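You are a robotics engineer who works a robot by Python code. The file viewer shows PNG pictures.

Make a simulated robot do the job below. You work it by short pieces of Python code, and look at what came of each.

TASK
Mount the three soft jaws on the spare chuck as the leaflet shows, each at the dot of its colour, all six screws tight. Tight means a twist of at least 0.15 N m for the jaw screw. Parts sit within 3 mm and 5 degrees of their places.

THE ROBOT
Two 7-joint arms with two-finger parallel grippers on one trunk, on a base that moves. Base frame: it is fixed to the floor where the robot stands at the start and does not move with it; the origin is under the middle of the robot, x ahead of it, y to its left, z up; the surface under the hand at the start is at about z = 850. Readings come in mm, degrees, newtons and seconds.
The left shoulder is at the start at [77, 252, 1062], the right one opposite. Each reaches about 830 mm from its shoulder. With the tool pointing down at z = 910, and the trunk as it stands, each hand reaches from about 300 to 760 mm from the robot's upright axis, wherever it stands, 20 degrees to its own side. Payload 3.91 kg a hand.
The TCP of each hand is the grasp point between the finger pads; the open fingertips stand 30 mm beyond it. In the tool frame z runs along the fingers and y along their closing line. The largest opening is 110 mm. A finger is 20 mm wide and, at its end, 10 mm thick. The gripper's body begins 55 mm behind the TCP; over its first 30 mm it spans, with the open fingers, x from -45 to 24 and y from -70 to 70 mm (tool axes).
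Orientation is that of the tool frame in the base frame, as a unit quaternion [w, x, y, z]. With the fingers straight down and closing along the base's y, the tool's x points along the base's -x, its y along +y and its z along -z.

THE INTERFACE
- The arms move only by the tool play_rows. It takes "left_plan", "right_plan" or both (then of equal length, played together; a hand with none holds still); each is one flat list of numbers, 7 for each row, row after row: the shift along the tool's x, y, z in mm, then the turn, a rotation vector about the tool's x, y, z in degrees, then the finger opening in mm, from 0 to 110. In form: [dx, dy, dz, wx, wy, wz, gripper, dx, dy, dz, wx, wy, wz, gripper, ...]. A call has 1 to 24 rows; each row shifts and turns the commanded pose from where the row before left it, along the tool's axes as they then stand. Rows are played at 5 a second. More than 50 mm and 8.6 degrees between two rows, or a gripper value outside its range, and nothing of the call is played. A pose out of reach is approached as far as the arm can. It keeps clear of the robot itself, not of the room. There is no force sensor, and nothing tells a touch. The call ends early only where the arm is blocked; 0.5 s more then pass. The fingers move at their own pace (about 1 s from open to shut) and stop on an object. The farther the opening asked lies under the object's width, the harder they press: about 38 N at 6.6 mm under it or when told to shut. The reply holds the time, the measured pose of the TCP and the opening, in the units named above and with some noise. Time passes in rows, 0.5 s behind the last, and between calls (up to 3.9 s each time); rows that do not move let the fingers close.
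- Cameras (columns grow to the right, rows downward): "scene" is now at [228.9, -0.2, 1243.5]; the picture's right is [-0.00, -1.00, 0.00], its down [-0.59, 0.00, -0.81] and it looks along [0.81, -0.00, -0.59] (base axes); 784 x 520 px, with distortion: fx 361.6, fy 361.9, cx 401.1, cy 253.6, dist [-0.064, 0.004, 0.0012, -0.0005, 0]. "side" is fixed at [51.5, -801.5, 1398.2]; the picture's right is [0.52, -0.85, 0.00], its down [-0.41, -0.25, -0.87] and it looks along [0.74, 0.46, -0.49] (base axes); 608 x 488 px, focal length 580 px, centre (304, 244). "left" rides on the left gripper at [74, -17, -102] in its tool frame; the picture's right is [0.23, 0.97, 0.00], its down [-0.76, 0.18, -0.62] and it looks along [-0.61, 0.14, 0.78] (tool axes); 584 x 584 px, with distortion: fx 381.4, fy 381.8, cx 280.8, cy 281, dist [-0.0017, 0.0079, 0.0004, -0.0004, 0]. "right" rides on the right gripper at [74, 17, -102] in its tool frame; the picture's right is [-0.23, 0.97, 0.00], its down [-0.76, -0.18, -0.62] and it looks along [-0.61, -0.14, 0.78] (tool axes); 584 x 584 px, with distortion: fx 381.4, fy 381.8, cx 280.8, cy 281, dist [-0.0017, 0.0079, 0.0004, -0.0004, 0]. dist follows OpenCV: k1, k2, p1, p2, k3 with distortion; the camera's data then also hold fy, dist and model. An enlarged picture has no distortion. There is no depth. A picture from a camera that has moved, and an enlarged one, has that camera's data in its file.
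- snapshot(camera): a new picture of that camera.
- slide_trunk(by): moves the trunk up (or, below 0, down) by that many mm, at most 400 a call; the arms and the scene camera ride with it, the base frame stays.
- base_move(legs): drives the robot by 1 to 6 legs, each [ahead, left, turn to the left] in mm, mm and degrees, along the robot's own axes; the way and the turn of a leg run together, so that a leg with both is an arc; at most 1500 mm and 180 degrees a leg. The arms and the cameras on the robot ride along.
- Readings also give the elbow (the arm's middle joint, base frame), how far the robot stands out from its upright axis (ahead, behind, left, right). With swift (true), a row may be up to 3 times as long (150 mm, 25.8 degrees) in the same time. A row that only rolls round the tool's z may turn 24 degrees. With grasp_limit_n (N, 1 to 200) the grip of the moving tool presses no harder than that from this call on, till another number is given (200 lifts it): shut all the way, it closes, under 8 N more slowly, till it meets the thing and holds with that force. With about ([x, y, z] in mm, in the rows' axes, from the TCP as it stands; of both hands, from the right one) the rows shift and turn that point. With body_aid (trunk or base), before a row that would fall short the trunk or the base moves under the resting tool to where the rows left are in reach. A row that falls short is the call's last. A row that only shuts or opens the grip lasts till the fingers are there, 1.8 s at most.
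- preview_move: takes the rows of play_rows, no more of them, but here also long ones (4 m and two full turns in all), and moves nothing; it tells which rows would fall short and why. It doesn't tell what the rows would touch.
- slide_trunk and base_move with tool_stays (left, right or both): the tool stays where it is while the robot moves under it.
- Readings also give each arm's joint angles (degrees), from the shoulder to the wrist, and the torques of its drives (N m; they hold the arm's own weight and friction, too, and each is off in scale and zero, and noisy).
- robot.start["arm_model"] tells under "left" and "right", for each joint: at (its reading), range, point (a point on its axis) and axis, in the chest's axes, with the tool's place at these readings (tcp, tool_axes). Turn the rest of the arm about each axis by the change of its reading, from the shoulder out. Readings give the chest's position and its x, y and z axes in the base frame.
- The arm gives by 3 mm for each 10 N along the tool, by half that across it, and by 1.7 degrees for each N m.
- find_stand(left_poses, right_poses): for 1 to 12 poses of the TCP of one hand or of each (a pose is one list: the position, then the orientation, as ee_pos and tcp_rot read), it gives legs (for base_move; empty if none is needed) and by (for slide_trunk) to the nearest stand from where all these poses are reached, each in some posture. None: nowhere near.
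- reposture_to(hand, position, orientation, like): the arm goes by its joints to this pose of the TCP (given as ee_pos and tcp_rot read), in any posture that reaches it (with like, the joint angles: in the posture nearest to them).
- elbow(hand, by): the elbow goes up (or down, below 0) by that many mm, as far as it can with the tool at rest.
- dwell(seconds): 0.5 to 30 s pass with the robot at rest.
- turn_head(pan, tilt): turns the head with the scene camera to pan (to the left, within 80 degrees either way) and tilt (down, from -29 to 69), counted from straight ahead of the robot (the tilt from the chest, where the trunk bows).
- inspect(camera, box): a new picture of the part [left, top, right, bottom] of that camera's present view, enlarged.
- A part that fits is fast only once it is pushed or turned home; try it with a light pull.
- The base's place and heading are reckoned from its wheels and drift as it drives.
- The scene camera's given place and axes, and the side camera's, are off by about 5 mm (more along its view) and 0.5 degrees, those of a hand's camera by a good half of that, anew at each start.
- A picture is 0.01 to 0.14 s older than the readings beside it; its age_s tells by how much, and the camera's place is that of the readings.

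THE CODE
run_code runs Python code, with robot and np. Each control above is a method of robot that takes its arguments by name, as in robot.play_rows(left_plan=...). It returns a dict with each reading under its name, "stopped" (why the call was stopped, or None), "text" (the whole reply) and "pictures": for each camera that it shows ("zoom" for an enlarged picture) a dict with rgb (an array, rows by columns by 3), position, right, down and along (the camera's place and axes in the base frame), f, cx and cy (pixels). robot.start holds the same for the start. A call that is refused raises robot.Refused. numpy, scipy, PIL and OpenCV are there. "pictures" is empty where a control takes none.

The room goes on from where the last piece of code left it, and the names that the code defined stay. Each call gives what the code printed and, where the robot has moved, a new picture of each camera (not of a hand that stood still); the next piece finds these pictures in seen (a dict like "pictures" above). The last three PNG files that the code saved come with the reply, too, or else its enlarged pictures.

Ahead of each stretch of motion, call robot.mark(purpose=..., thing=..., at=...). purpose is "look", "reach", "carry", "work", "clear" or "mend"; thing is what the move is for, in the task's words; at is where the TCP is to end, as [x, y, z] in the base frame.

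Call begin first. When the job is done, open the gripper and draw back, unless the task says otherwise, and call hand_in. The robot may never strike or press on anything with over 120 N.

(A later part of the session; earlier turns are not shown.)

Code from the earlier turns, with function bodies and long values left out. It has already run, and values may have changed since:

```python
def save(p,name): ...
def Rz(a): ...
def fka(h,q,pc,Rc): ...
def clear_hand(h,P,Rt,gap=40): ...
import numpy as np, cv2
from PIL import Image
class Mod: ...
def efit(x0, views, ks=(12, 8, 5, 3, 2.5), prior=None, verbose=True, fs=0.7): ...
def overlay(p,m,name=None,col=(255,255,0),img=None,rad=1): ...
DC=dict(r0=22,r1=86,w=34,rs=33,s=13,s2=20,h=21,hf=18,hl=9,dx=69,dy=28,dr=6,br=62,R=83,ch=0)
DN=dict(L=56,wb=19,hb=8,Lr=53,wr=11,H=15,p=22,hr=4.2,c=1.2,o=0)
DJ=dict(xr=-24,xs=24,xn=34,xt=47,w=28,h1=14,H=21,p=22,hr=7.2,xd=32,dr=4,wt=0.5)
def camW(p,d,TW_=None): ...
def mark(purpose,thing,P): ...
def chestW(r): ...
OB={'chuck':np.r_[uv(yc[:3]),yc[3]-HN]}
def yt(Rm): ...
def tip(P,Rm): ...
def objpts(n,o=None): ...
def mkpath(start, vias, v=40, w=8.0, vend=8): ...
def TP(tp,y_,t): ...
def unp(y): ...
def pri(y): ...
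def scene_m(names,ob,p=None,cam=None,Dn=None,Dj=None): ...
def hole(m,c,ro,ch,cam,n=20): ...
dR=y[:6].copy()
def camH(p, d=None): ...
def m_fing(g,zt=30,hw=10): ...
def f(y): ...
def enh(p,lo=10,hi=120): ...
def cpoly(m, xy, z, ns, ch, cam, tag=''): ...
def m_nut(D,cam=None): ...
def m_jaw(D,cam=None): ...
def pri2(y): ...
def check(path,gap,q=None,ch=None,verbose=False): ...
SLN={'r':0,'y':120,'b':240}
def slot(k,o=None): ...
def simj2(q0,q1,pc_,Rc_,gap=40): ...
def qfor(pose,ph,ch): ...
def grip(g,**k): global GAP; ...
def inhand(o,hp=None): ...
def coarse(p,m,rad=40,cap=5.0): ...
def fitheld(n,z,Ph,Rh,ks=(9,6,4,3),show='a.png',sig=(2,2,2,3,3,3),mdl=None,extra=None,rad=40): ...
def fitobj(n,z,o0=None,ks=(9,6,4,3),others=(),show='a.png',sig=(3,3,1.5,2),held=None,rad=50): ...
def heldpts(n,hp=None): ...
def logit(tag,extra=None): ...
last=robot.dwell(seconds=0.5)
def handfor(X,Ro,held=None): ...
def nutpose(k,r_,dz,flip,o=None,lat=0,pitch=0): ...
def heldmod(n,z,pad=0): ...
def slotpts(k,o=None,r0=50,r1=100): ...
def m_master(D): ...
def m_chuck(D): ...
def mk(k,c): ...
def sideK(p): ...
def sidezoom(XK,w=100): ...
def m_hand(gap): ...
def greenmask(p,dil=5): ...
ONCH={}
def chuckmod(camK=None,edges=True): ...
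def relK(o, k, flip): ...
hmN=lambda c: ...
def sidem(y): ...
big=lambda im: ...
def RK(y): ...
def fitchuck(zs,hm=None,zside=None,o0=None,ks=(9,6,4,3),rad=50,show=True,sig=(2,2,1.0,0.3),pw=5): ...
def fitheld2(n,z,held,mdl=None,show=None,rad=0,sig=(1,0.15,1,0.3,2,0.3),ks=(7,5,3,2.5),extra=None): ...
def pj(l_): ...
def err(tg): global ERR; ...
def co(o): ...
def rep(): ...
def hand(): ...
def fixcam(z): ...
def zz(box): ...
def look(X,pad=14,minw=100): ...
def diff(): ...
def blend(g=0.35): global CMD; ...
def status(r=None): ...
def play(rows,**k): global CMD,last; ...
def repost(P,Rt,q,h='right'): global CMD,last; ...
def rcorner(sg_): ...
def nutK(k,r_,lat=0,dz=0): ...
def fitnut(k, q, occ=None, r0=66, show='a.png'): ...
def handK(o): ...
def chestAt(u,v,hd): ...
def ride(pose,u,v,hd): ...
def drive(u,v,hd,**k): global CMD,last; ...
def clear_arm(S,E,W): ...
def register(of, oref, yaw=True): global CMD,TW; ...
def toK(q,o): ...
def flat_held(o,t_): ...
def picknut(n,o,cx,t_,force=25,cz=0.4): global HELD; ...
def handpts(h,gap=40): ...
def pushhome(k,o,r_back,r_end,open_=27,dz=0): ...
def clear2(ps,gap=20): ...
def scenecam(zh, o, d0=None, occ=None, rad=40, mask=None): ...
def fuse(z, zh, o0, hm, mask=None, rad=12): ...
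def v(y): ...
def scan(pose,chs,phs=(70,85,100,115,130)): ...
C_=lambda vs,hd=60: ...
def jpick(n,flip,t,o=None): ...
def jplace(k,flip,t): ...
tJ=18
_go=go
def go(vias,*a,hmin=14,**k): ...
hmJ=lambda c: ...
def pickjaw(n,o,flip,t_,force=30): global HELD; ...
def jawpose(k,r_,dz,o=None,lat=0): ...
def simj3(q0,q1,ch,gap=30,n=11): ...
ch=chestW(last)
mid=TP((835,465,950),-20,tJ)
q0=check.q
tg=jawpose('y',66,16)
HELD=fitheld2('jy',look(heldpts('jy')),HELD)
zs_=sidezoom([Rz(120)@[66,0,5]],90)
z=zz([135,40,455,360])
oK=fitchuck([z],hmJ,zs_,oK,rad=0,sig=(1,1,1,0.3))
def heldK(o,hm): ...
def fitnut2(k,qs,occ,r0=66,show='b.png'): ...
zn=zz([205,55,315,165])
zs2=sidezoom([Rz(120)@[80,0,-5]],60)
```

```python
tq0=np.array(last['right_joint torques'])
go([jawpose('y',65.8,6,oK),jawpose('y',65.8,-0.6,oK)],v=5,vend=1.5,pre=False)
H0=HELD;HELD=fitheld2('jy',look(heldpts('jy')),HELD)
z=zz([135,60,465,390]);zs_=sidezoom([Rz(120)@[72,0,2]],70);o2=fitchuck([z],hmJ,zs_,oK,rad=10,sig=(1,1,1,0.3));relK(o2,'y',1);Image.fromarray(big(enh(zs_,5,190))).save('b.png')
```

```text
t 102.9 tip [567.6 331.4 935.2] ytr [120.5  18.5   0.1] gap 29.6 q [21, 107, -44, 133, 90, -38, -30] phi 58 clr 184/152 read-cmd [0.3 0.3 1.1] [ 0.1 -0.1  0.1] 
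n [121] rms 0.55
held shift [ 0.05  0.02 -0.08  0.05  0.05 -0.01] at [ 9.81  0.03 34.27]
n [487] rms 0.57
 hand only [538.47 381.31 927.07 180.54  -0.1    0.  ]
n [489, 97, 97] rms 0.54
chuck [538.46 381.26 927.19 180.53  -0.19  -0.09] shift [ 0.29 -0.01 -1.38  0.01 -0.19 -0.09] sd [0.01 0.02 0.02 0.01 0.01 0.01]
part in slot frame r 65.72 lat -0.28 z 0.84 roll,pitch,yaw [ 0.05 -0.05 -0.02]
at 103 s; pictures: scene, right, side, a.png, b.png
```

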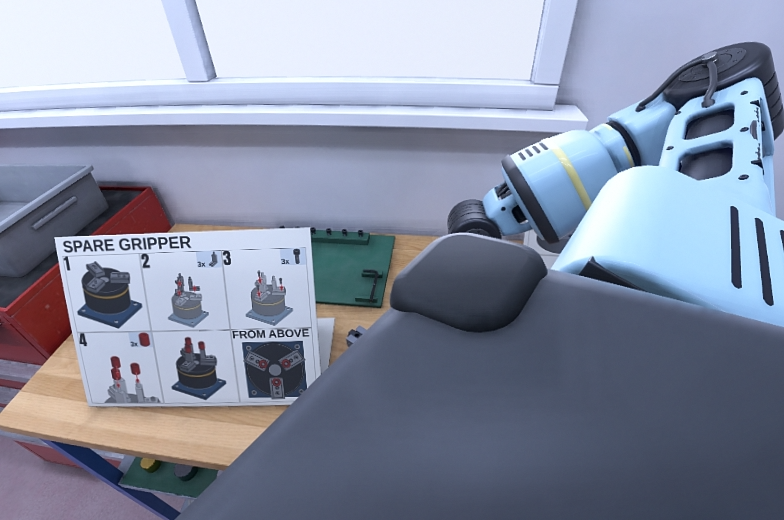

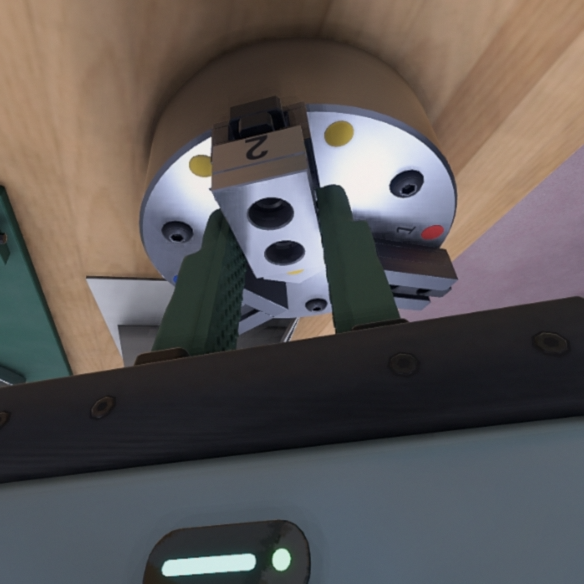

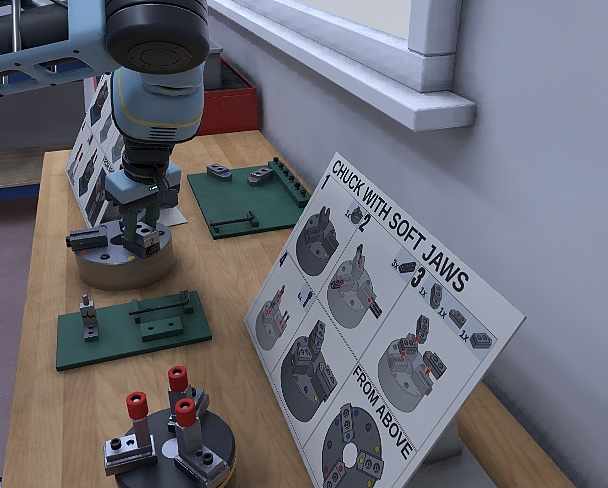

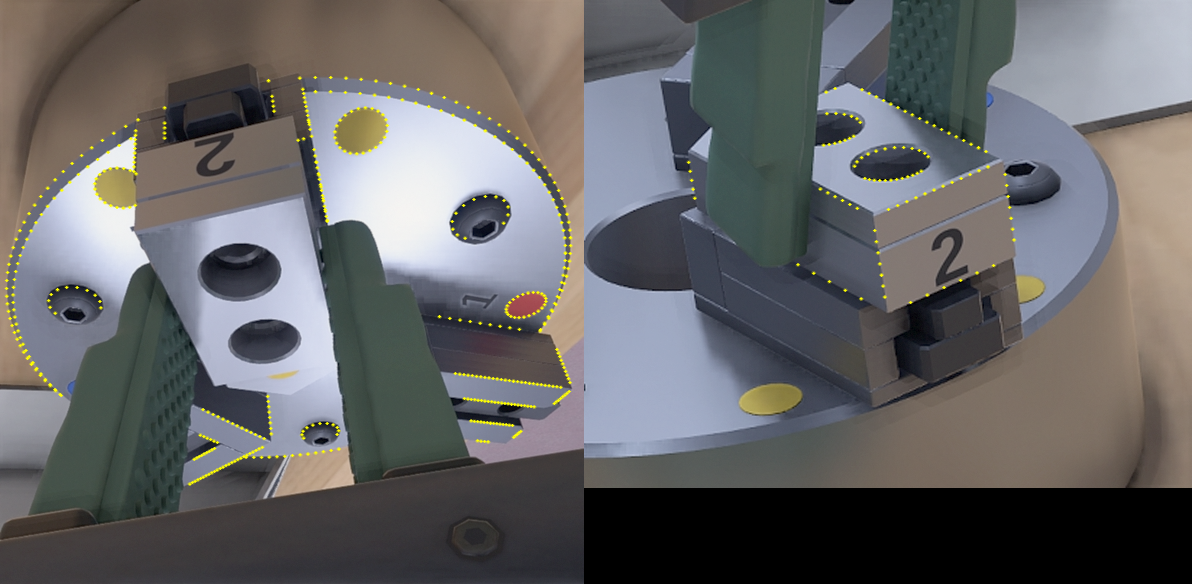

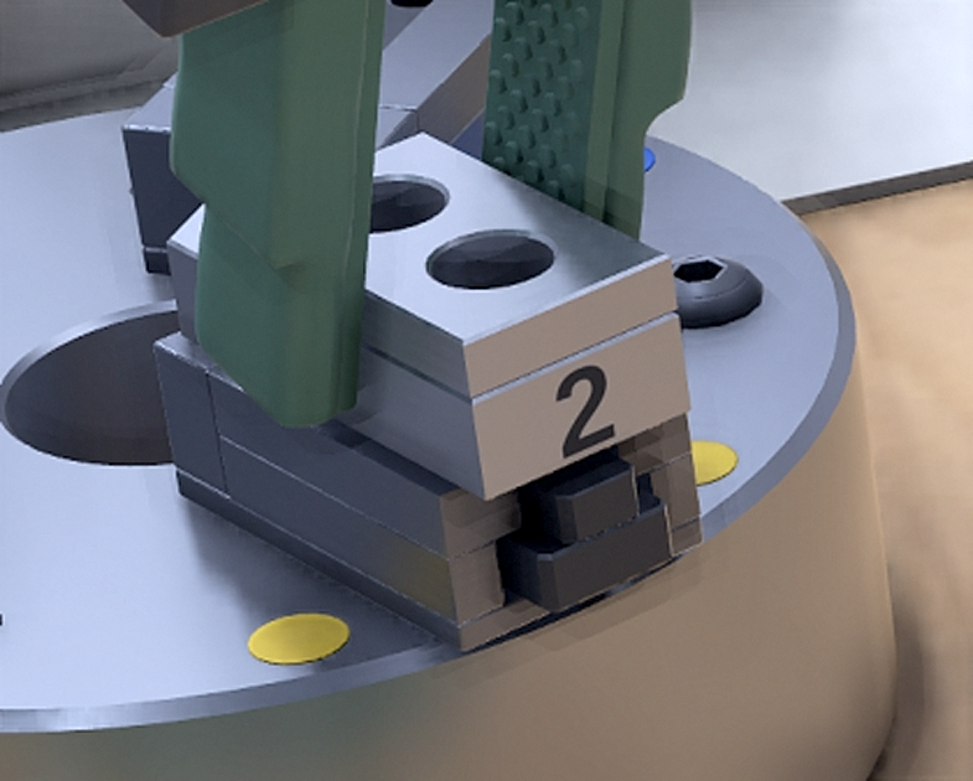

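```python
P,Rm=hand();el=Rz(slot('y',oK)[3])[:,1];mark('work','yellow soft jaw',P)
go([(P+0.3*el+[0,0,-1.5],Rm)],v=1.5,vend=1.5,pre=False)
HELD=fitheld2('jy',look(heldpts('jy')),HELD)
z=zz([135,60,465,390]);zs_=sidezoom([Rz(120)@[72,0,2]],70);o3=fitchuck([z],hmJ,zs_,o2-[0,0,1.2,0],rad=10,sig=(1,1,1,0.3),show=False);relK(o3,'y',1)
zs2=sidezoom([Rz(120)@[72,-15,0]],40);Image.fromarray(enh(zs2,10,170)).save('b.png')
```

```text
t 103.5 tip [567.9 331.5 933.7] ytr [120.5  18.5   0.1] gap 29.6 q [21, 107, -44, 133, 90, -38, -30] phi 58 clr 185/152 read-cmd [0.  0.2 2.5] [ 0.  -0.1  0.1] 
n [120] rms 0.56
held shift [ 0.04  0.01 -0.07  0.04  0.02 -0.01] at [ 9.85  0.04 34.2 ]
n [488] rms 0.44
 hand only [538.7  381.48 925.65 180.56  -0.06   0.01]
n [488, 98, 98] rms 0.43
chuck [538.69 381.44 925.77 180.55  -0.16  -0.08] shift [ 0.23  0.18 -0.22  0.02 -0.16 -0.08] sd [0.01 0.02 0.02 0.01 0.01 0.01]
part in slot frame r 65.81 lat -0.30 z 0.82 roll,pitch,yaw [ 0.09 -0.07 -0.04]
at 104 s; pictures: scene, side, b.png
```

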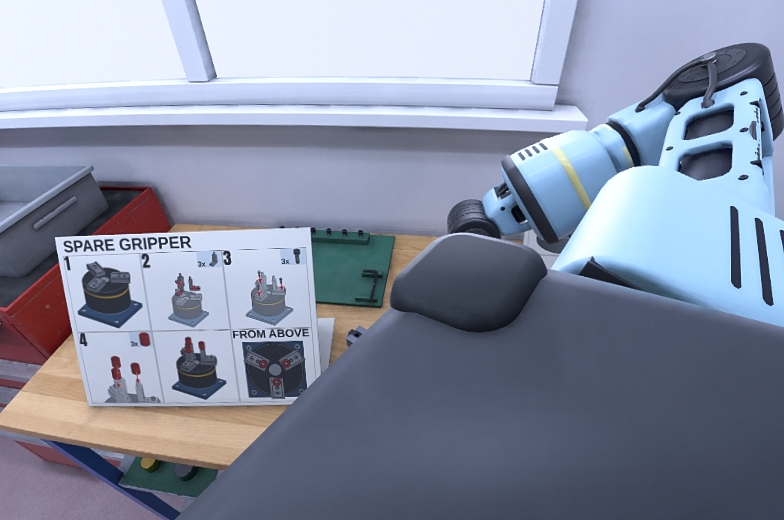

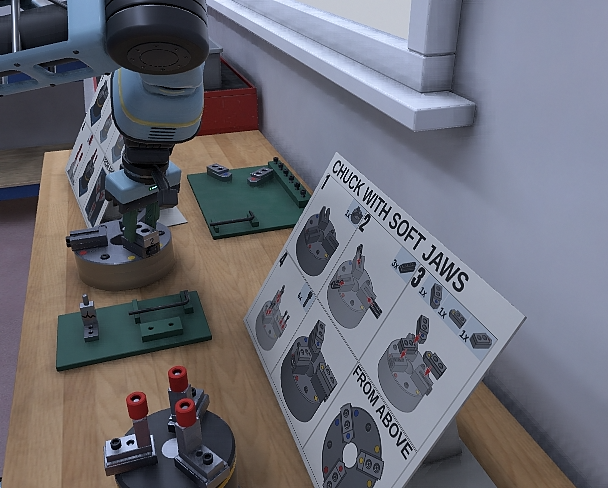

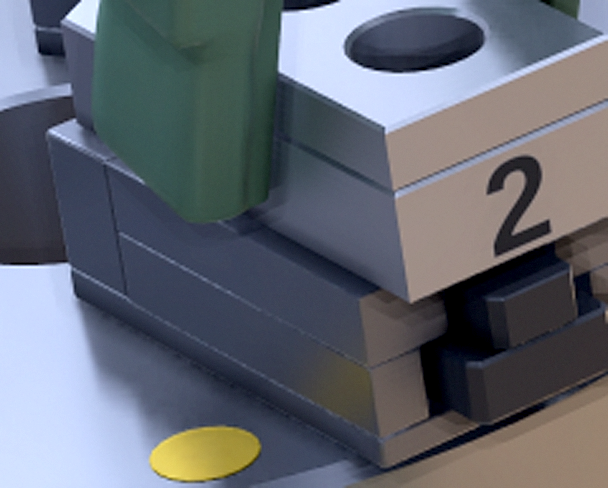

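```python
ONCH['jy']=('j',np.r_[Rz(120)@[65.8,-0.3,0.82],300]);JZ=0.82
P,Rm=hand();mark('clear','yellow soft jaw',P+[0,0,60])
go([(P+[0,0,2.3],Rm)],pre=False,quiet=True);grip(46)
go([(P-Rm[:,2]*20+[0,0,5],Rm),(P+[12,-8,58],Rm)],v=30)
def fitjaw(k,qs,occ,show='b.png',r0=65.8):
    base=Mod().add(m_chuck(DC),edges=False).add(occ,edges=False)
    def mk(q):
        def v(y):
            Po=Rz(SLN[k])@y[:3];Ro=Rz(SLN[k]+180+y[3]);return q,Mod().add(m_jaw(DJ,(q['position']-Po)@Ro),Po,Ro).add(base,edges=False)
        return v
    y0=np.array([r0,0,JZ,0]);vs=[mk(q) for q in qs];y,sd=efit(y0,vs,ks=(9,6,4,3),prior=lambda y:(y-y0)/[2,1,0.3,1]);print('jaw',k,y)
    if show: Image.fromarray(np.hstack([np.pad(overlay(*v(y)),((0,584-q['rgb'].shape[0]),(0,0),(0,0))) for v,q in zip(vs,qs)])).save(show)
    return y
z=look(np.vstack([slotpts(k) for k in 'yrb']),pad=5);o=fitchuck([z],None,None,oK,rad=25,sig=(2,2,1,0.3),show=False)
yj=fitjaw('y',[toK(camW(z,dR,z['TW']),o),sideK(sidezoom([Rz(120)@[66,0,8]],70))],handK(o))
register(o,OB['chuck'])
ch=chestW(last);q0=np.array(last['right_joint angles']);ps=TP((800,400,985),50,22)
for ph in (85,95,105):
    q1=qfor(ps,ph,ch);print(ph,q1.round(),simj2(q0,q1,*ch,46))
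```

```text
gap 45.7
plan: rows 4 margin 10 arm 188 hand 156 lowest 1014 tip 175 err -0.0 q end [28, 116, -45, 134, 107, -40, -41] phi 56
t 106.0 tip [579.9 323.5 991.7] ytr [120.5  18.5   0.1] gap 45.7 q [28, 116, -45, 134, 106, -40, -40] phi 56 clr 205/164 read-cmd [ 0.9 -0.8  1.3] [ 0.2 -0.2  0.1] 
n [803] rms 0.65
chuck [538.4  381.01 926.8  180.52  -0.11   0.06] shift [ 0.23 -0.25 -1.78 -0.01 -0.11  0.06] sd [0.02 0.03 0.04 0.01 0.02 0.02]
n [161, 155] rms 0.51
jaw y [65.75  0.62  0.25  0.03]
TW [-3.54 -0.29  0.24]
85 [ 74.  87. -72. 100.  77. -62.  27.] [ 104.   92. 1044.  173.  977.]
95 [ 22.  81. -14. 100.  72. -69.  24.] [ 104.   92. 1051.  158.  985.]
105 [ 17.  74.  -3. 100.  67. -77.  22.] [ 104.   92. 1051.  145.  985.]
at 106 s; pictures: scene, right, side, b.png
```

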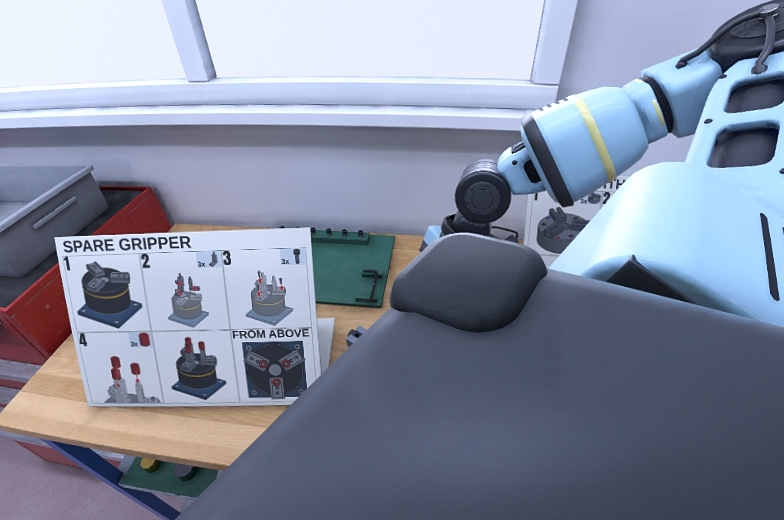

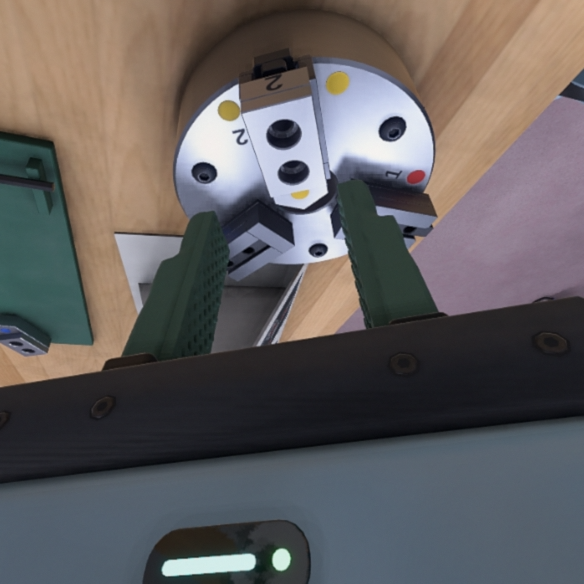

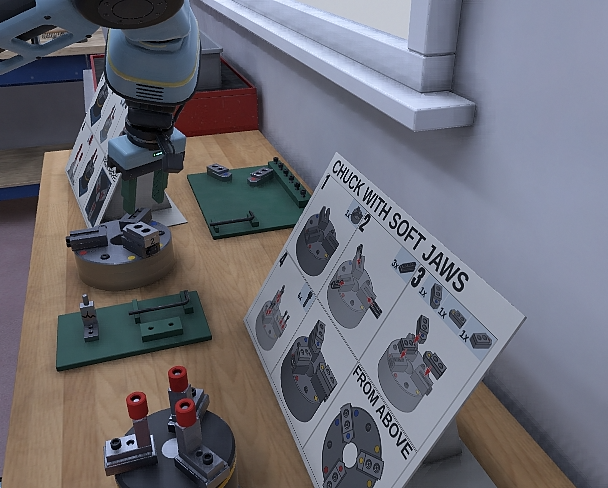

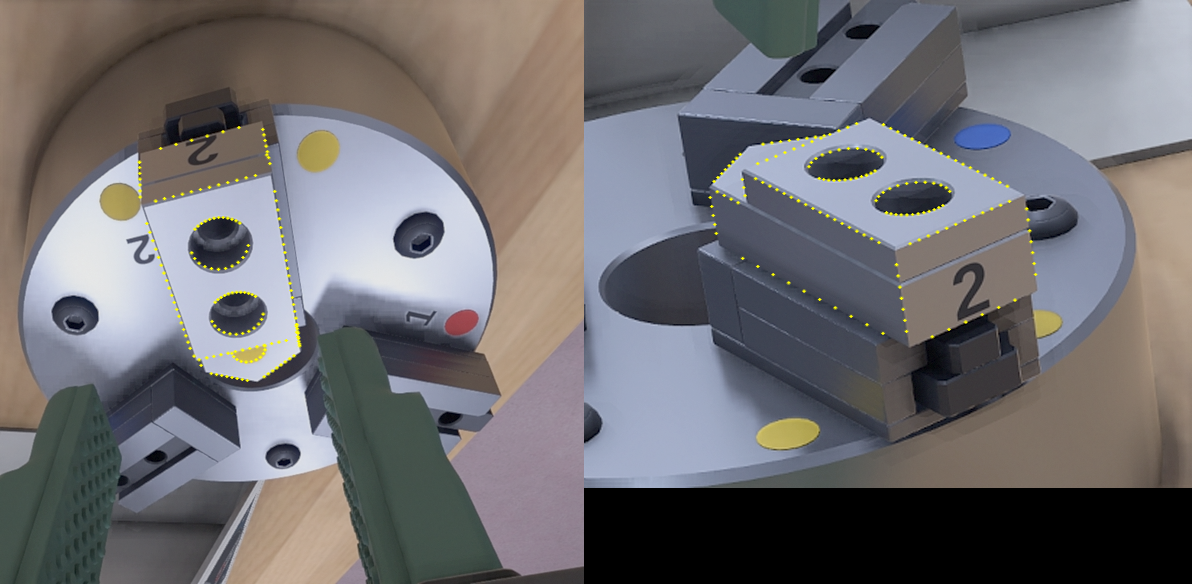

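```python
import inspect as _i
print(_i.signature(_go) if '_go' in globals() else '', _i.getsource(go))
ONCH['jy']=('j',np.r_[Rz(SLN['y'])@[65.75,0.5,0.4],300.])
status()
ps=TP((800,400,985),50,22)
for ph in (90,100,105,110): print(ph,np.round(qfor(ps,ph,chestW(last))))
for t in (20,22,25):
    g=jpick('jr',1,t);print(t,yt(g[1]));scan(g,C_([440,470,500]));print(clear_hand('right',*g,48))
print('after ride',tip(*ride(ps,97,470,60)))
```

```text
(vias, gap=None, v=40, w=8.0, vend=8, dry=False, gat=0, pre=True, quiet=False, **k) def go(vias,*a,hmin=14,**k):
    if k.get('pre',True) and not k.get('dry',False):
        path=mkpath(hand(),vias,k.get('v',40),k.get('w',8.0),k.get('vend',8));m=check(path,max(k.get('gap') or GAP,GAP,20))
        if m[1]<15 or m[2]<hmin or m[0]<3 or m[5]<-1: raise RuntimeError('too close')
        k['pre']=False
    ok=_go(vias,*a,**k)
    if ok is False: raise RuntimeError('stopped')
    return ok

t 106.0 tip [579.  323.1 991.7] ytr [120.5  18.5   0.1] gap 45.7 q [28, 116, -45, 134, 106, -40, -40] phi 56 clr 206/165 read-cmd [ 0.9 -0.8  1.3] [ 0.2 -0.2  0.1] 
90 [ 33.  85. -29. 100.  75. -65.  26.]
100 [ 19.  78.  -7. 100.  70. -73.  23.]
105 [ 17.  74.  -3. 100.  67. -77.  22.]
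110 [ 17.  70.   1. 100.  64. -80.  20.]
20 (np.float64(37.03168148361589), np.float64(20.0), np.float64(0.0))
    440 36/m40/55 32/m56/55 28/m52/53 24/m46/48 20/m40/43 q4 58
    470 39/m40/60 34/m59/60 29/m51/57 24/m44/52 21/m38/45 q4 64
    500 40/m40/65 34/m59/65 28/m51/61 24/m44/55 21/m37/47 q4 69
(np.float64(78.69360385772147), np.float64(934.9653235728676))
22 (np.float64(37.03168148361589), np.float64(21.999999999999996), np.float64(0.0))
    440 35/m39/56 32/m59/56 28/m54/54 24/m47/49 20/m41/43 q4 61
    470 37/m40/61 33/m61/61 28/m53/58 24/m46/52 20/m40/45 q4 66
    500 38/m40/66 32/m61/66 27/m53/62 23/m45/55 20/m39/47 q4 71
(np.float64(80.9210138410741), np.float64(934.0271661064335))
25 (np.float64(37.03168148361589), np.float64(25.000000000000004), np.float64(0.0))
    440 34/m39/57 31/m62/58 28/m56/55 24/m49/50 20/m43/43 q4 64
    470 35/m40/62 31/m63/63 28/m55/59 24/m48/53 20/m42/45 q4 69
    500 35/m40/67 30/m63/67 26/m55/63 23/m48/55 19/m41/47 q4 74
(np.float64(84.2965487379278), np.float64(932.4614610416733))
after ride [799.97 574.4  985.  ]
at 106 s; pictures: none, as the robot has not moved
```

```python
g=jpick('jr',1,22);pre=(g[0]+[0,0,32],g[1])
mark('reach','red soft jaw',g[0])
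repost(*ps,qfor(ps,103,chestW(last)))
drive(97,450,60)
go([pre],gap=48,v=35,vend=8)
z=look(objpts('jr'));o=fitobj('jr',z,rad=50,sig=(5,5,1.5,3))
```

```text
t 108.2 tip [799.9 398.6 985. ] ytr [50.  21.8 -0. ] gap 45.7 q [19, 75, -6, 100, 68, -75, 22] phi 102 clr 103/91 read-cmd [0.4 0.1 0.6] [-0.1  0.1 -0. ] 
ride clearance [ 74.  65. 173. 984.]
base [ 93.25 448.57] 60.4 None
t 110.2 tip [796.7 557.5 985.3] ytr [50.  21.9 -0. ] gap 45.7 q [19, 75, -6, 100, 68, -75, 22] phi 102 clr 72/62 read-cmd [3.3 2.2 0.6] [ 0.1 -0.   0.2] 
plan: rows 7 margin 35 arm 17 hand 61 lowest 966 tip 107 err -0.0 q end [51, 48, -25, 66, 45, -76, 21] phi 125
t 112.2 tip [866.5 665.9 900.3] ytr [37.2 21.9  0. ] gap 47.7 q [52, 47, -25, 64, 44, -75, 20] phi 126 clr 16/66 read-cmd [1.8 3.2 0.1] [-0.1  0.1  0.4] 
n [193] rms 0.52
jr [864.75 666.42 862.73 216.95] shift [-3.38  0.31  1.24 -0.08] sd [0.03 0.02 0.04 0.02]
at 112 s; pictures: scene, right, left, side, a.png
```

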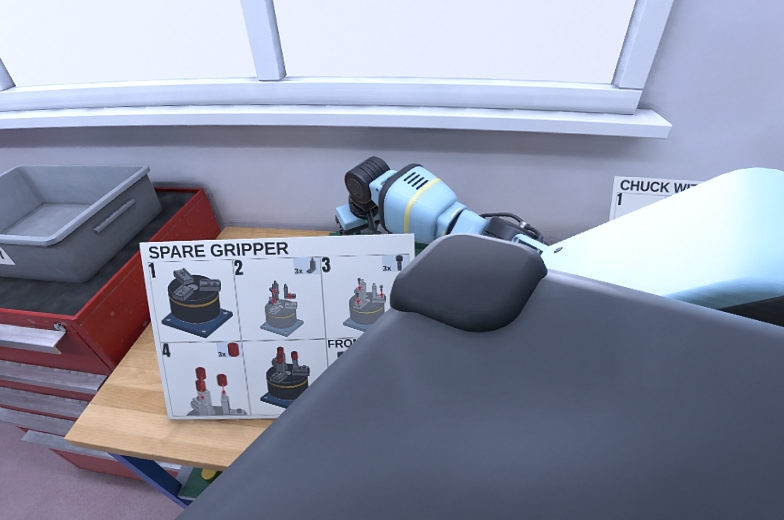

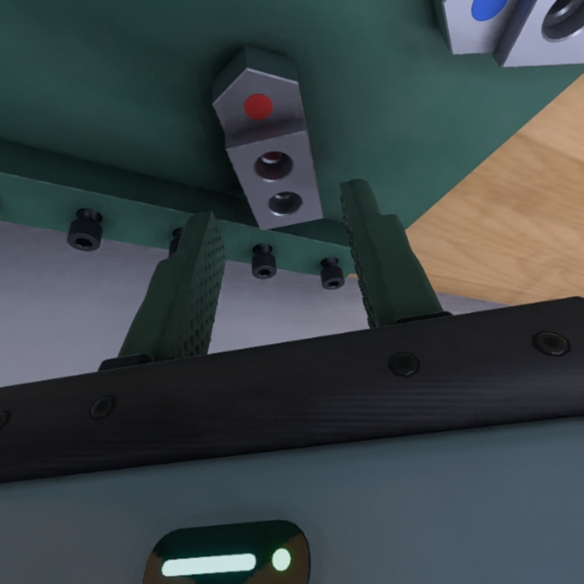

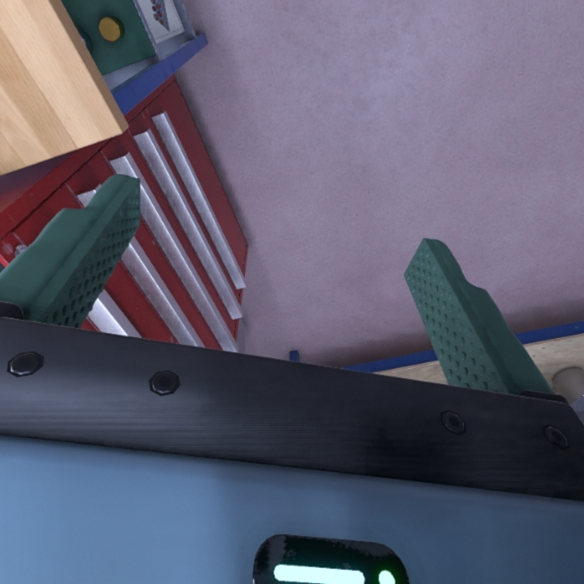

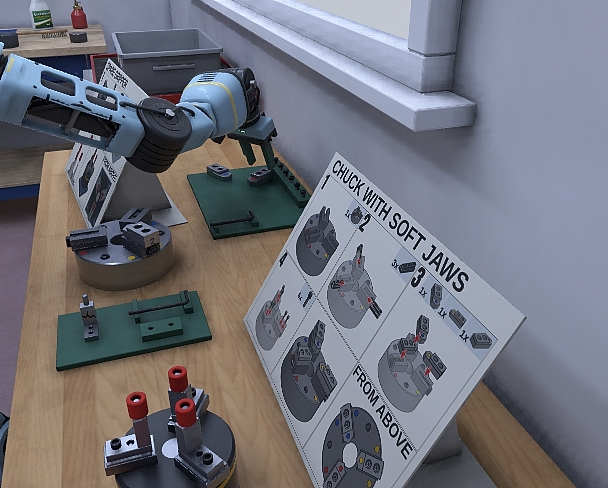

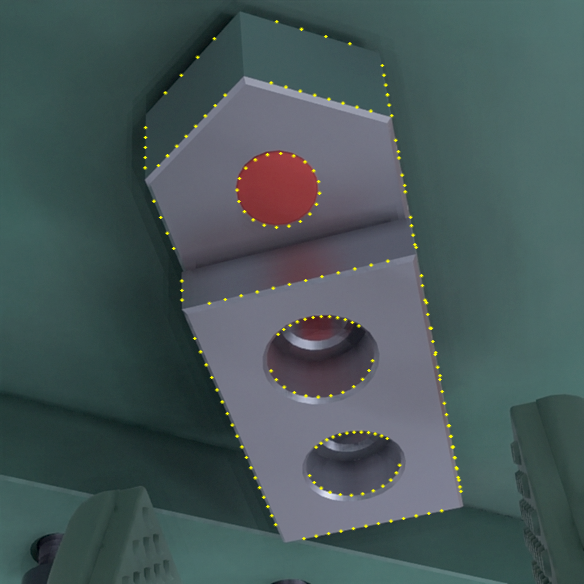

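```python
o_r=o.copy();g=jpick('jr',1,22,o_r)
go([g],v=15,vend=4,dry='v')
ch=chestW(last)
for ph in (90,100,110,120,126):
    q=qfor(hand(),ph,ch);S,E,W,*_=fka('right',q,*ch);q2=qfor(g,ph,ch);S2,E2,W2,*_=fka('right',q2,*ch);print(ph,E.round(),clear_arm(S,E,W).round(),clear_arm(S2,E2,W2).round(),q.round())
```

```text
[866. 666. 894.] [ 51  48 -25  64  44 -75  21] phi 125 [ 40.  17.  71. 960. 108.  -0.]
[864. 665. 883.] [ 50  47 -25  64  44 -73  21] phi 125 [ 42.  17.  78. 949. 109.  -0.]
[863. 665. 875.] [ 49  47 -25  63  44 -72  21] phi 125 [ 43.  18.  84. 941. 110.  -0.]
[862. 665. 869.] [ 49  47 -25  63  44 -72  21] phi 125 [ 43.  18.  84. 935. 111.  -0.]
plan: rows 4 margin 40 arm 16 hand 70 lowest 935 tip 107 err -0.0 q end [49, 47, -25, 63, 44, -72, 21] phi 125
90 [ 647.  358. 1173.] 37.0 29.0 [ 75.  60. -75.  65.  70. -59.  32.]
100 [ 640.  356. 1149.] 31.0 26.0 [ 66.  58. -59.  65.  63. -64.  29.]
110 [ 632.  359. 1125.] 25.0 23.0 [ 58.  54. -44.  65.  56. -69.  26.]
120 [ 621.  365. 1103.] 20.0 20.0 [ 53.  50. -32.  65.  49. -73.  23.]
126 [ 614.  371. 1090.] 16.0 18.0 [ 51.  48. -25.  65.  44. -75.  20.]
at 112 s; pictures: none, as the robot has not moved
```

```python
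o2=pickjaw('jr',o_r,1,22)
mark('carry','red soft jaw',jplace('r',1,22)[0])
P,Rm=hand();print(last['right_finger_gap'],HELD)
```

```text
n [193] rms 0.59
jr [865.13 666.7  862.72 217.16] shift [ 0.38  0.29 -0.01  0.21] sd [0.04 0.02 0.04 0.03]
corner in jaw [12.92 -0.05  3.01]
gap 29.8
n [152] rms 0.55
held shift [-0.03 -0.03 -0.14 -0.09  0.28 -0.1 ] at [-0.88 -0.03 37.5 ]
29.8 (array([-0.88, -0.03, 37.5 ]), array([[ 0.93, -0.  , -0.38],
       [-0.  , -1.  , -0.  ],
       [-0.38,  0.  , -0.93]]))
at 115 s; pictures: scene, right, side, 457_zoom.png, 459_zoom.png
```

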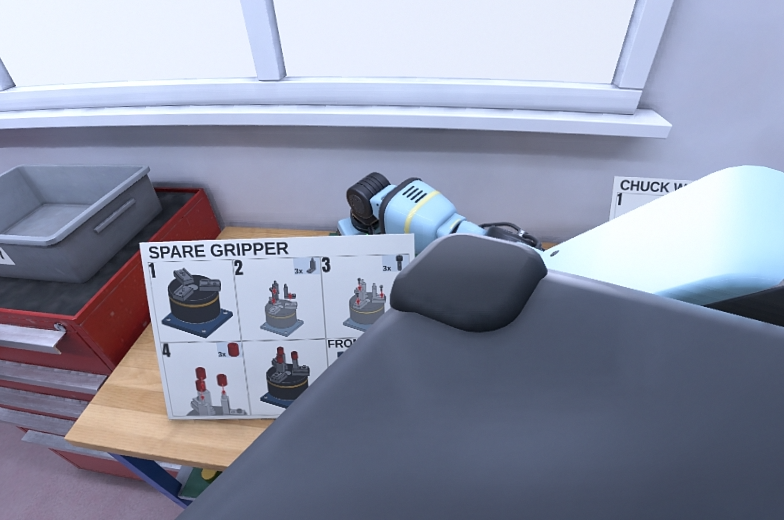

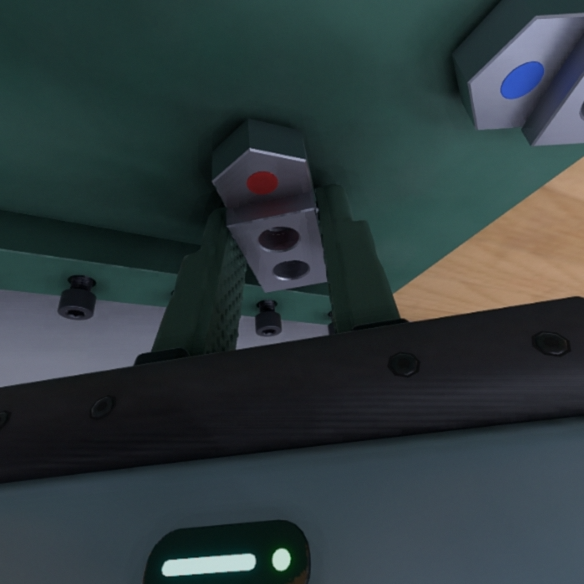

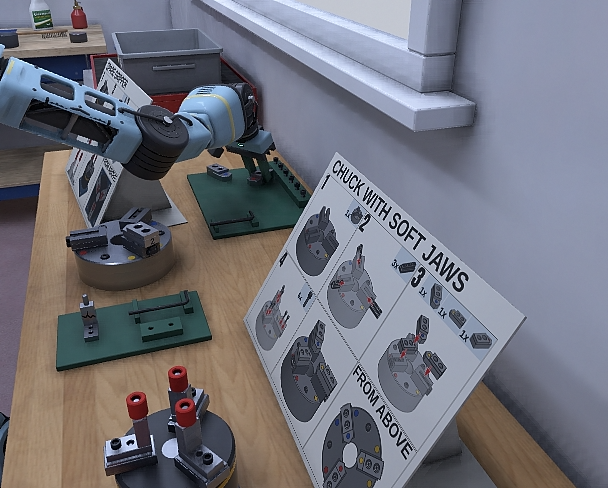

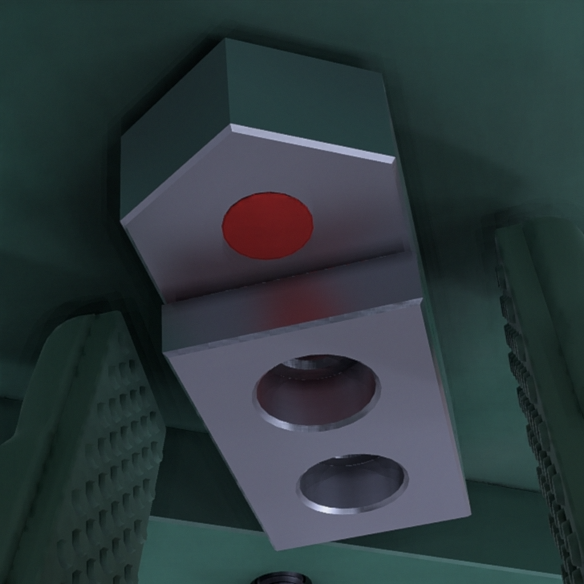

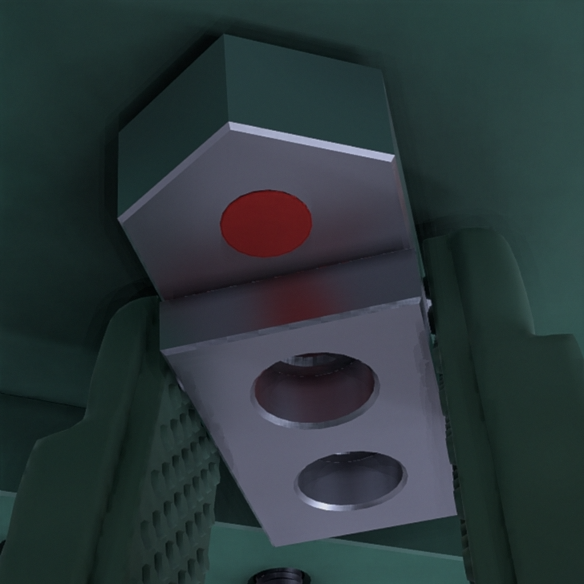

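```python
tg=jawpose('r',66,16);print(tip(*tg),yt(tg[1]));scan(tg,C_([180,210,240,270]));print(clear_hand('right',*tg,30))
up=TP(tip(*hand())+[0,0,40],37,22);a=TP((830,620,975),45,22)
go([up,a],v=35,dry=True);qa=check.q
for v0 in (200,220,240):
    print('v0',v0);b=ride(a,97,v0,60);print(tip(*b));ch=chestAt(97,v0,60)
    for via in ([TP((640,345,1000),100,22),TP((520,365,985),160,22),tg],):
        check(mkpath(b,via,40,8,8),30,qa,ch,verbose=(v0==220))
```

```text
[475.16 379.85 951.11] (np.float64(-179.5656398731073), np.float64(22.275177710282563), np.float64(-0.043096564675092375))
    180 104/m22/56 104/m30/60 104/m30/58 104/m18/51 104/m5/42 q4 113
    210 104/m19/60 104/m25/65 104/m25/63 104/m17/55 104/m4/44 q4 118
    240 104/m14/65 104/m20/70 104/m20/67 104/m16/57 104/m2/45 q4 123
    270 104/m8/70 104/m15/76 104/m15/70 104/m15/59 104/m1/46 q4 128
(np.float64(78.27983138633485), np.float64(1016.6808363205707))
plan: rows 6 margin 31 arm 15 hand 59 lowest 948 tip 110 err -0.0 q end [42, 60, -18, 87, 55, -84, 21] phi 119
v0 200
[834.91 365.91 975.  ]
plan: rows 19 margin 12 arm 76 hand 78 lowest 1016 tip 129 err -0.0 q end [43, 50, -33, 117, 84, -102, -70] phi 120
v0 220
[834.91 385.91 975.  ]
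[823. 382. 977.] [ 40  62 -16  90  58 -84  20] phi 117 [  31.   84.   81. 1043.  151.   -0.]
[796. 374. 982.] [ 34  66 -13  96  62 -82  17] phi 113 [  33.   89.   93. 1048.  177.   -0.]
[765. 365. 988.] [ 27  70 -10 103  68 -80  14] phi 108 [  35.   98.  110. 1054.  208.   -0.]
[736. 358. 992.] [ 20  75  -5 108  73 -76   9] phi 104 [  36.  110.  130. 1058.  216.   -0.]
[708. 352. 996.] [ 11  78   1 113  78 -73   4] phi 99 [  31.  122.  141. 1061.  202.   -0.]
[682. 348. 998.] [  3  79   8 117  80 -73  -2] phi 99 [  27.  132.  144. 1064.  191.   -0.]
[ 657.  346. 1000.] [  0  77  12 120  82 -75  -8] phi 100 [  24.  140.  148. 1065.  181.   -0.]
[ 635.  345. 1000.] [  0  77  12 122  85 -75 -14] phi 100 [  22.  146.  152. 1066.  173.   -0.]
[ 617.  346. 1000.] [  2  79   9 122  88 -75 -20] phi 99 [  22.  150.  152. 1065.  167.   -0.]
[601. 348. 999.] [  7  80   3 123  90 -74 -27] phi 97 [  21.  153.  148. 1064.  161.   -0.]
[585. 350. 997.] [ 14  78  -4 123  91 -77 -33] phi 99 [  21.  155.  139. 1063.  156.   -0.]
[570. 353. 995.] [ 21  75  -9 123  91 -81 -39] phi 103 [  21.  152.  127. 1061.  151.   -0.]
[555. 356. 993.] [ 26  71 -13 123  91 -86 -45] phi 106 [  21.  144.  116. 1058.  147.   -0.]
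[540. 360. 990.] [ 30  68 -17 123  91 -90 -50] phi 109 [  21.  136.  108. 1055.  143.   -0.]
[524. 364. 986.] [ 34  64 -20 123  91 -94 -55] phi 112 [  21.  131.  105. 1052.  141.   -0.]
[507. 368. 979.] [ 37  61 -24 122  90 -97 -60] phi 114 [  18.  126.   98. 1045.  138.   -0.]
[492. 374. 966.] [ 39  57 -27 122  88 -99 -65] phi 116 [  16.  119.   87. 1032.  134.   -0.]
[481. 378. 956.] [  40   55  -30  121   86 -100  -68] phi 117 [  15.  109.   81. 1022.  131.   -0.]
[475. 380. 951.] [  40   54  -31  121   86 -101  -70] phi 118 [  14.  105.   78. 1017.  129.   -0.]
plan: rows 19 margin 14 arm 84 hand 78 lowest 1016 tip 129 err -0.0 q end [40, 54, -31, 121, 86, -101, -70] phi 118
v0 240
[834.91 405.91 975.  ]
plan: rows 19 margin 15 arm 84 hand 78 lowest 1016 tip 129 err -0.0 q end [37, 57, -29, 124, 87, -99, -70] phi 115
at 115 s; pictures: none, as the robot has not moved
```

```python
mark('carry','red soft jaw',jawpose('r',65.8,0)[0])
up=TP(tip(*hand())+[-2,-4,25],37,22);a=TP((830,615,975),45,22)
go([up,a],v=30)
H1=fitheld2('jr',look(heldpts('jr')),HELD,rad=15,show='b.png');print(last['right_finger_gap'])
assert np.linalg.norm(H1[0]-HELD[0])<2
HELD=H1
drive(97,225,60)
go([TP((640,345,1000),100,22),TP((520,365,990),160,22),jawpose('r',66,18)],v=40)
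z1=look(np.vstack([slotpts('r',r0=25,r1=100),heldpts('jr')]));zs=sidezoom(Rz(SLN['r'])@[66,0,10],110)
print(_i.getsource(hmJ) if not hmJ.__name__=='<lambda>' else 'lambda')
```

```text
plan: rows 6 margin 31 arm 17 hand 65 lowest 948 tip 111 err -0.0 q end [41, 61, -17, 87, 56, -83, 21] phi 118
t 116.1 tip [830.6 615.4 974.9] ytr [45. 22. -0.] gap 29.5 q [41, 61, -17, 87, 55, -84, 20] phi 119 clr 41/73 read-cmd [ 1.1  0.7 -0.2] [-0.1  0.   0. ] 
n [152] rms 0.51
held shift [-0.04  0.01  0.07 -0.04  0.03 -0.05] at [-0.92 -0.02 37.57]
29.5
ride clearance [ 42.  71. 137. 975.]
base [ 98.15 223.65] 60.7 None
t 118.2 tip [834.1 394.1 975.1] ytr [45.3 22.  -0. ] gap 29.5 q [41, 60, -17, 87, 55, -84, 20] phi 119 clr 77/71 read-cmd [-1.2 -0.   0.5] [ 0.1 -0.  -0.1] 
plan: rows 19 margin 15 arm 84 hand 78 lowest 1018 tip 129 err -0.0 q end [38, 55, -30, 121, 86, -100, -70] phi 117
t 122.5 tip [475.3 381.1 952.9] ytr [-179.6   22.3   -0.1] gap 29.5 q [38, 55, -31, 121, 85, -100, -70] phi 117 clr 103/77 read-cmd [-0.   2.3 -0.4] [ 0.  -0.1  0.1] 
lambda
at 122 s; pictures: scene, right, left, side, b.png
```

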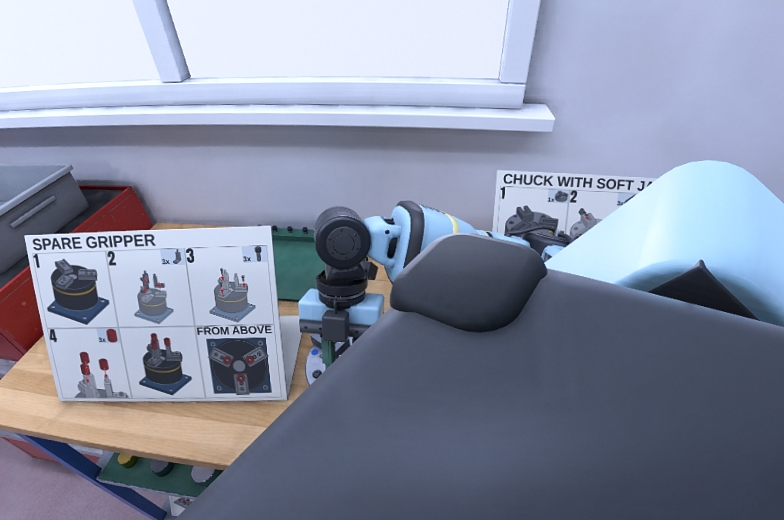

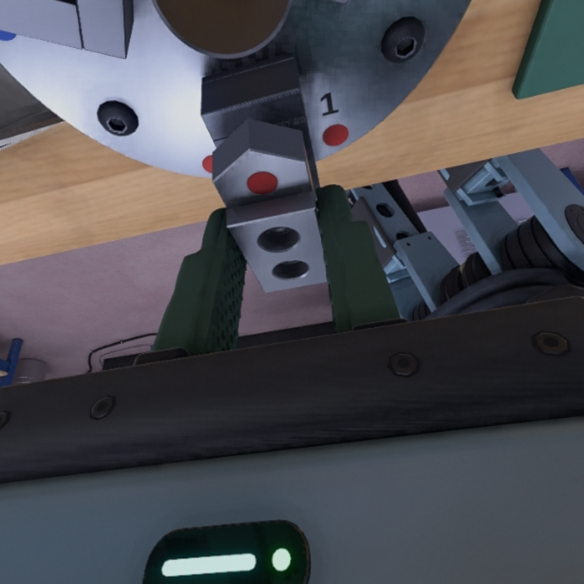

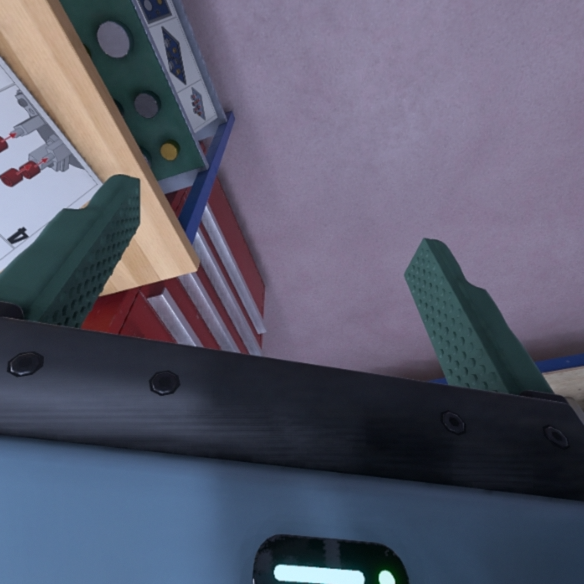

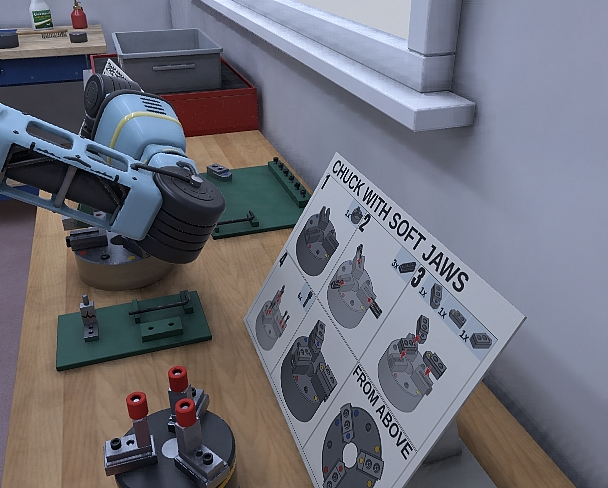

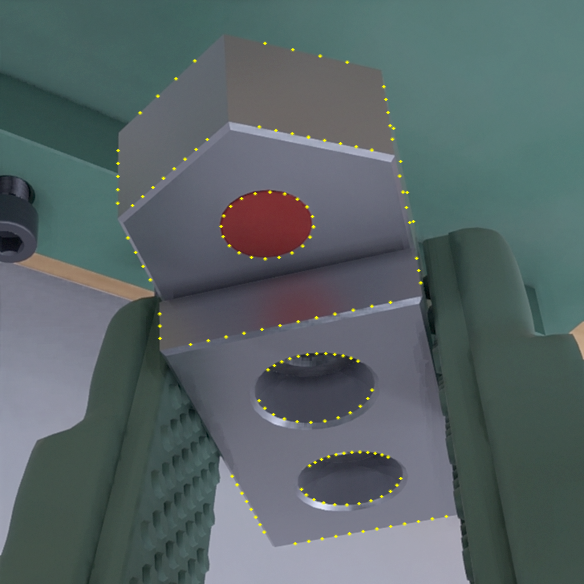

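```python
z0=zz([0,0,480,480]);z2=zz([150,0,390,240])
HELD=fitheld2('jr',look(heldpts('jr')),HELD,rad=0)
oc=fitchuck([z0,z2,z1],hmJ,sig=(4,4,1.5,0.6))
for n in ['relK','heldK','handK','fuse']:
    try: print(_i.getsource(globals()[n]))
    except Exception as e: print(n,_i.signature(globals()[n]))
```

```text
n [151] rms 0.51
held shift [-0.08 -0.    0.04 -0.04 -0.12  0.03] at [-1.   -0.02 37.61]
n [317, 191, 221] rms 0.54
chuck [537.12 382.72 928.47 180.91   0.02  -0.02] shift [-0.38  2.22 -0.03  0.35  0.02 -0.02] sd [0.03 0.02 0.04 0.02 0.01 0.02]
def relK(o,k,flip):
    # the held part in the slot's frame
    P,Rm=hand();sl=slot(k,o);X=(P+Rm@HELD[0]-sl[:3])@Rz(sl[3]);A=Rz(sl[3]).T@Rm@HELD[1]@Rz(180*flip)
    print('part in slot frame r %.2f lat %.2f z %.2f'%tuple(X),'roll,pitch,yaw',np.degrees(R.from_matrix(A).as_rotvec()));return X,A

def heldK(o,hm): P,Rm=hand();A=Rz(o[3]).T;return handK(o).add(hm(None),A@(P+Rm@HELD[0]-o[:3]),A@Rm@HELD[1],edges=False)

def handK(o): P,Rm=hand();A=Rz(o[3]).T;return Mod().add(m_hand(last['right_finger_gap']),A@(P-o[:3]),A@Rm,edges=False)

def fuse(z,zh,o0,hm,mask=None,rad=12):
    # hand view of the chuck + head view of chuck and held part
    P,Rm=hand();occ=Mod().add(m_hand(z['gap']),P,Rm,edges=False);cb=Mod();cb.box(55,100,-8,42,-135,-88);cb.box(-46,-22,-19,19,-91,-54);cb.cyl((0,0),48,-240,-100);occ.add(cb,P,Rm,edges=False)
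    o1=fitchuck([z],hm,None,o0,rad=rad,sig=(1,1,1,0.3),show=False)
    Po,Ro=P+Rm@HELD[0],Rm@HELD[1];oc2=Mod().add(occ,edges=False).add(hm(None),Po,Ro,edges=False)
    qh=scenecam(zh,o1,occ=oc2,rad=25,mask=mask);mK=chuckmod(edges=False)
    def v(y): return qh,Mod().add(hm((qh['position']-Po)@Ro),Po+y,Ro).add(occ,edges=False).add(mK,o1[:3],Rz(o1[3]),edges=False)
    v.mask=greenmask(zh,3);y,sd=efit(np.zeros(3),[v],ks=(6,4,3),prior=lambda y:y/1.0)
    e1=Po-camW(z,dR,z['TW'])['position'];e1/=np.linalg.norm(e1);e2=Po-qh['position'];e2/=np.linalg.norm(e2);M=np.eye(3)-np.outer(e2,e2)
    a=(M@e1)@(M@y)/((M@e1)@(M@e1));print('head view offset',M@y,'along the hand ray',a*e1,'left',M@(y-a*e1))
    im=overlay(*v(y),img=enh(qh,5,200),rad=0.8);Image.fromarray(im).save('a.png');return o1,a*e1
at 122 s; pictures: a.png
```

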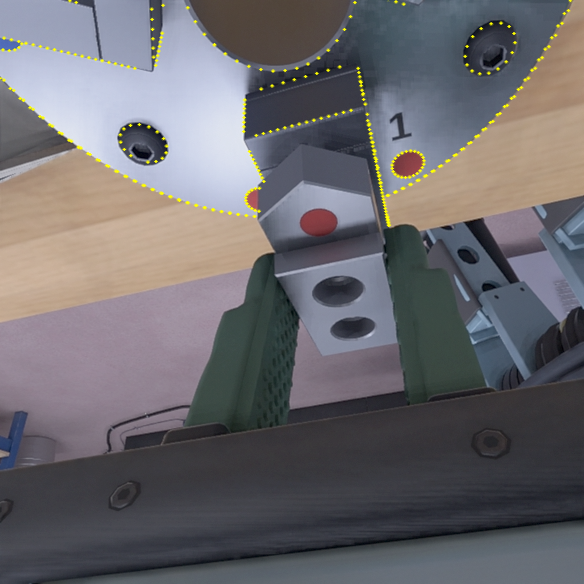

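```python
register(oc,OB['chuck'])
oc=np.r_[OB['chuck'][:2],oc[2],OB['chuck'][3]]
go([jawpose('r',66.2,3,oc)],v=10,vend=4,pre=False)
z0=zz([0,0,480,480]);z2=zz([150,0,390,240]);z1=look(np.vstack([slotpts('r',r0=25,r1=100),heldpts('jr')]))
HELD=fitheld2('jr',look(heldpts('jr')),HELD,rad=0)
oc2=fitchuck([z2,z0,z1],hmJ,o0=oc,sig=(2,2,1.5,0.6),rad=10);relK(oc2,'r',1)
```

```text
TW [-3.92  1.95  0.59]
t 123.3 tip [475.1 379.8 938.1] ytr [-179.6   22.2   -0.1] gap 29.5 q [37, 55, -32, 120, 84, -98, -71] phi 116 clr 101/74 read-cmd [1.5 0.5 0.1] [-0.  -0.1 -0.3] 
n [152] rms 0.53
held shift [ 0.02  0.01 -0.04 -0.01  0.01  0.04] at [-0.98 -0.02 37.56]
n [172, 314, 173] rms 0.54
chuck [537.17 381.65 928.16 180.89   0.06  -0.09] shift [-0.33  1.15 -0.31  0.33  0.06 -0.09] sd [0.03 0.02 0.04 0.02 0.01 0.02]
part in slot frame r 65.85 lat 0.78 z 3.34 roll,pitch,yaw [ 0.03  0.01 -0.36]
at 123 s; pictures: scene, right, side, a.png
```

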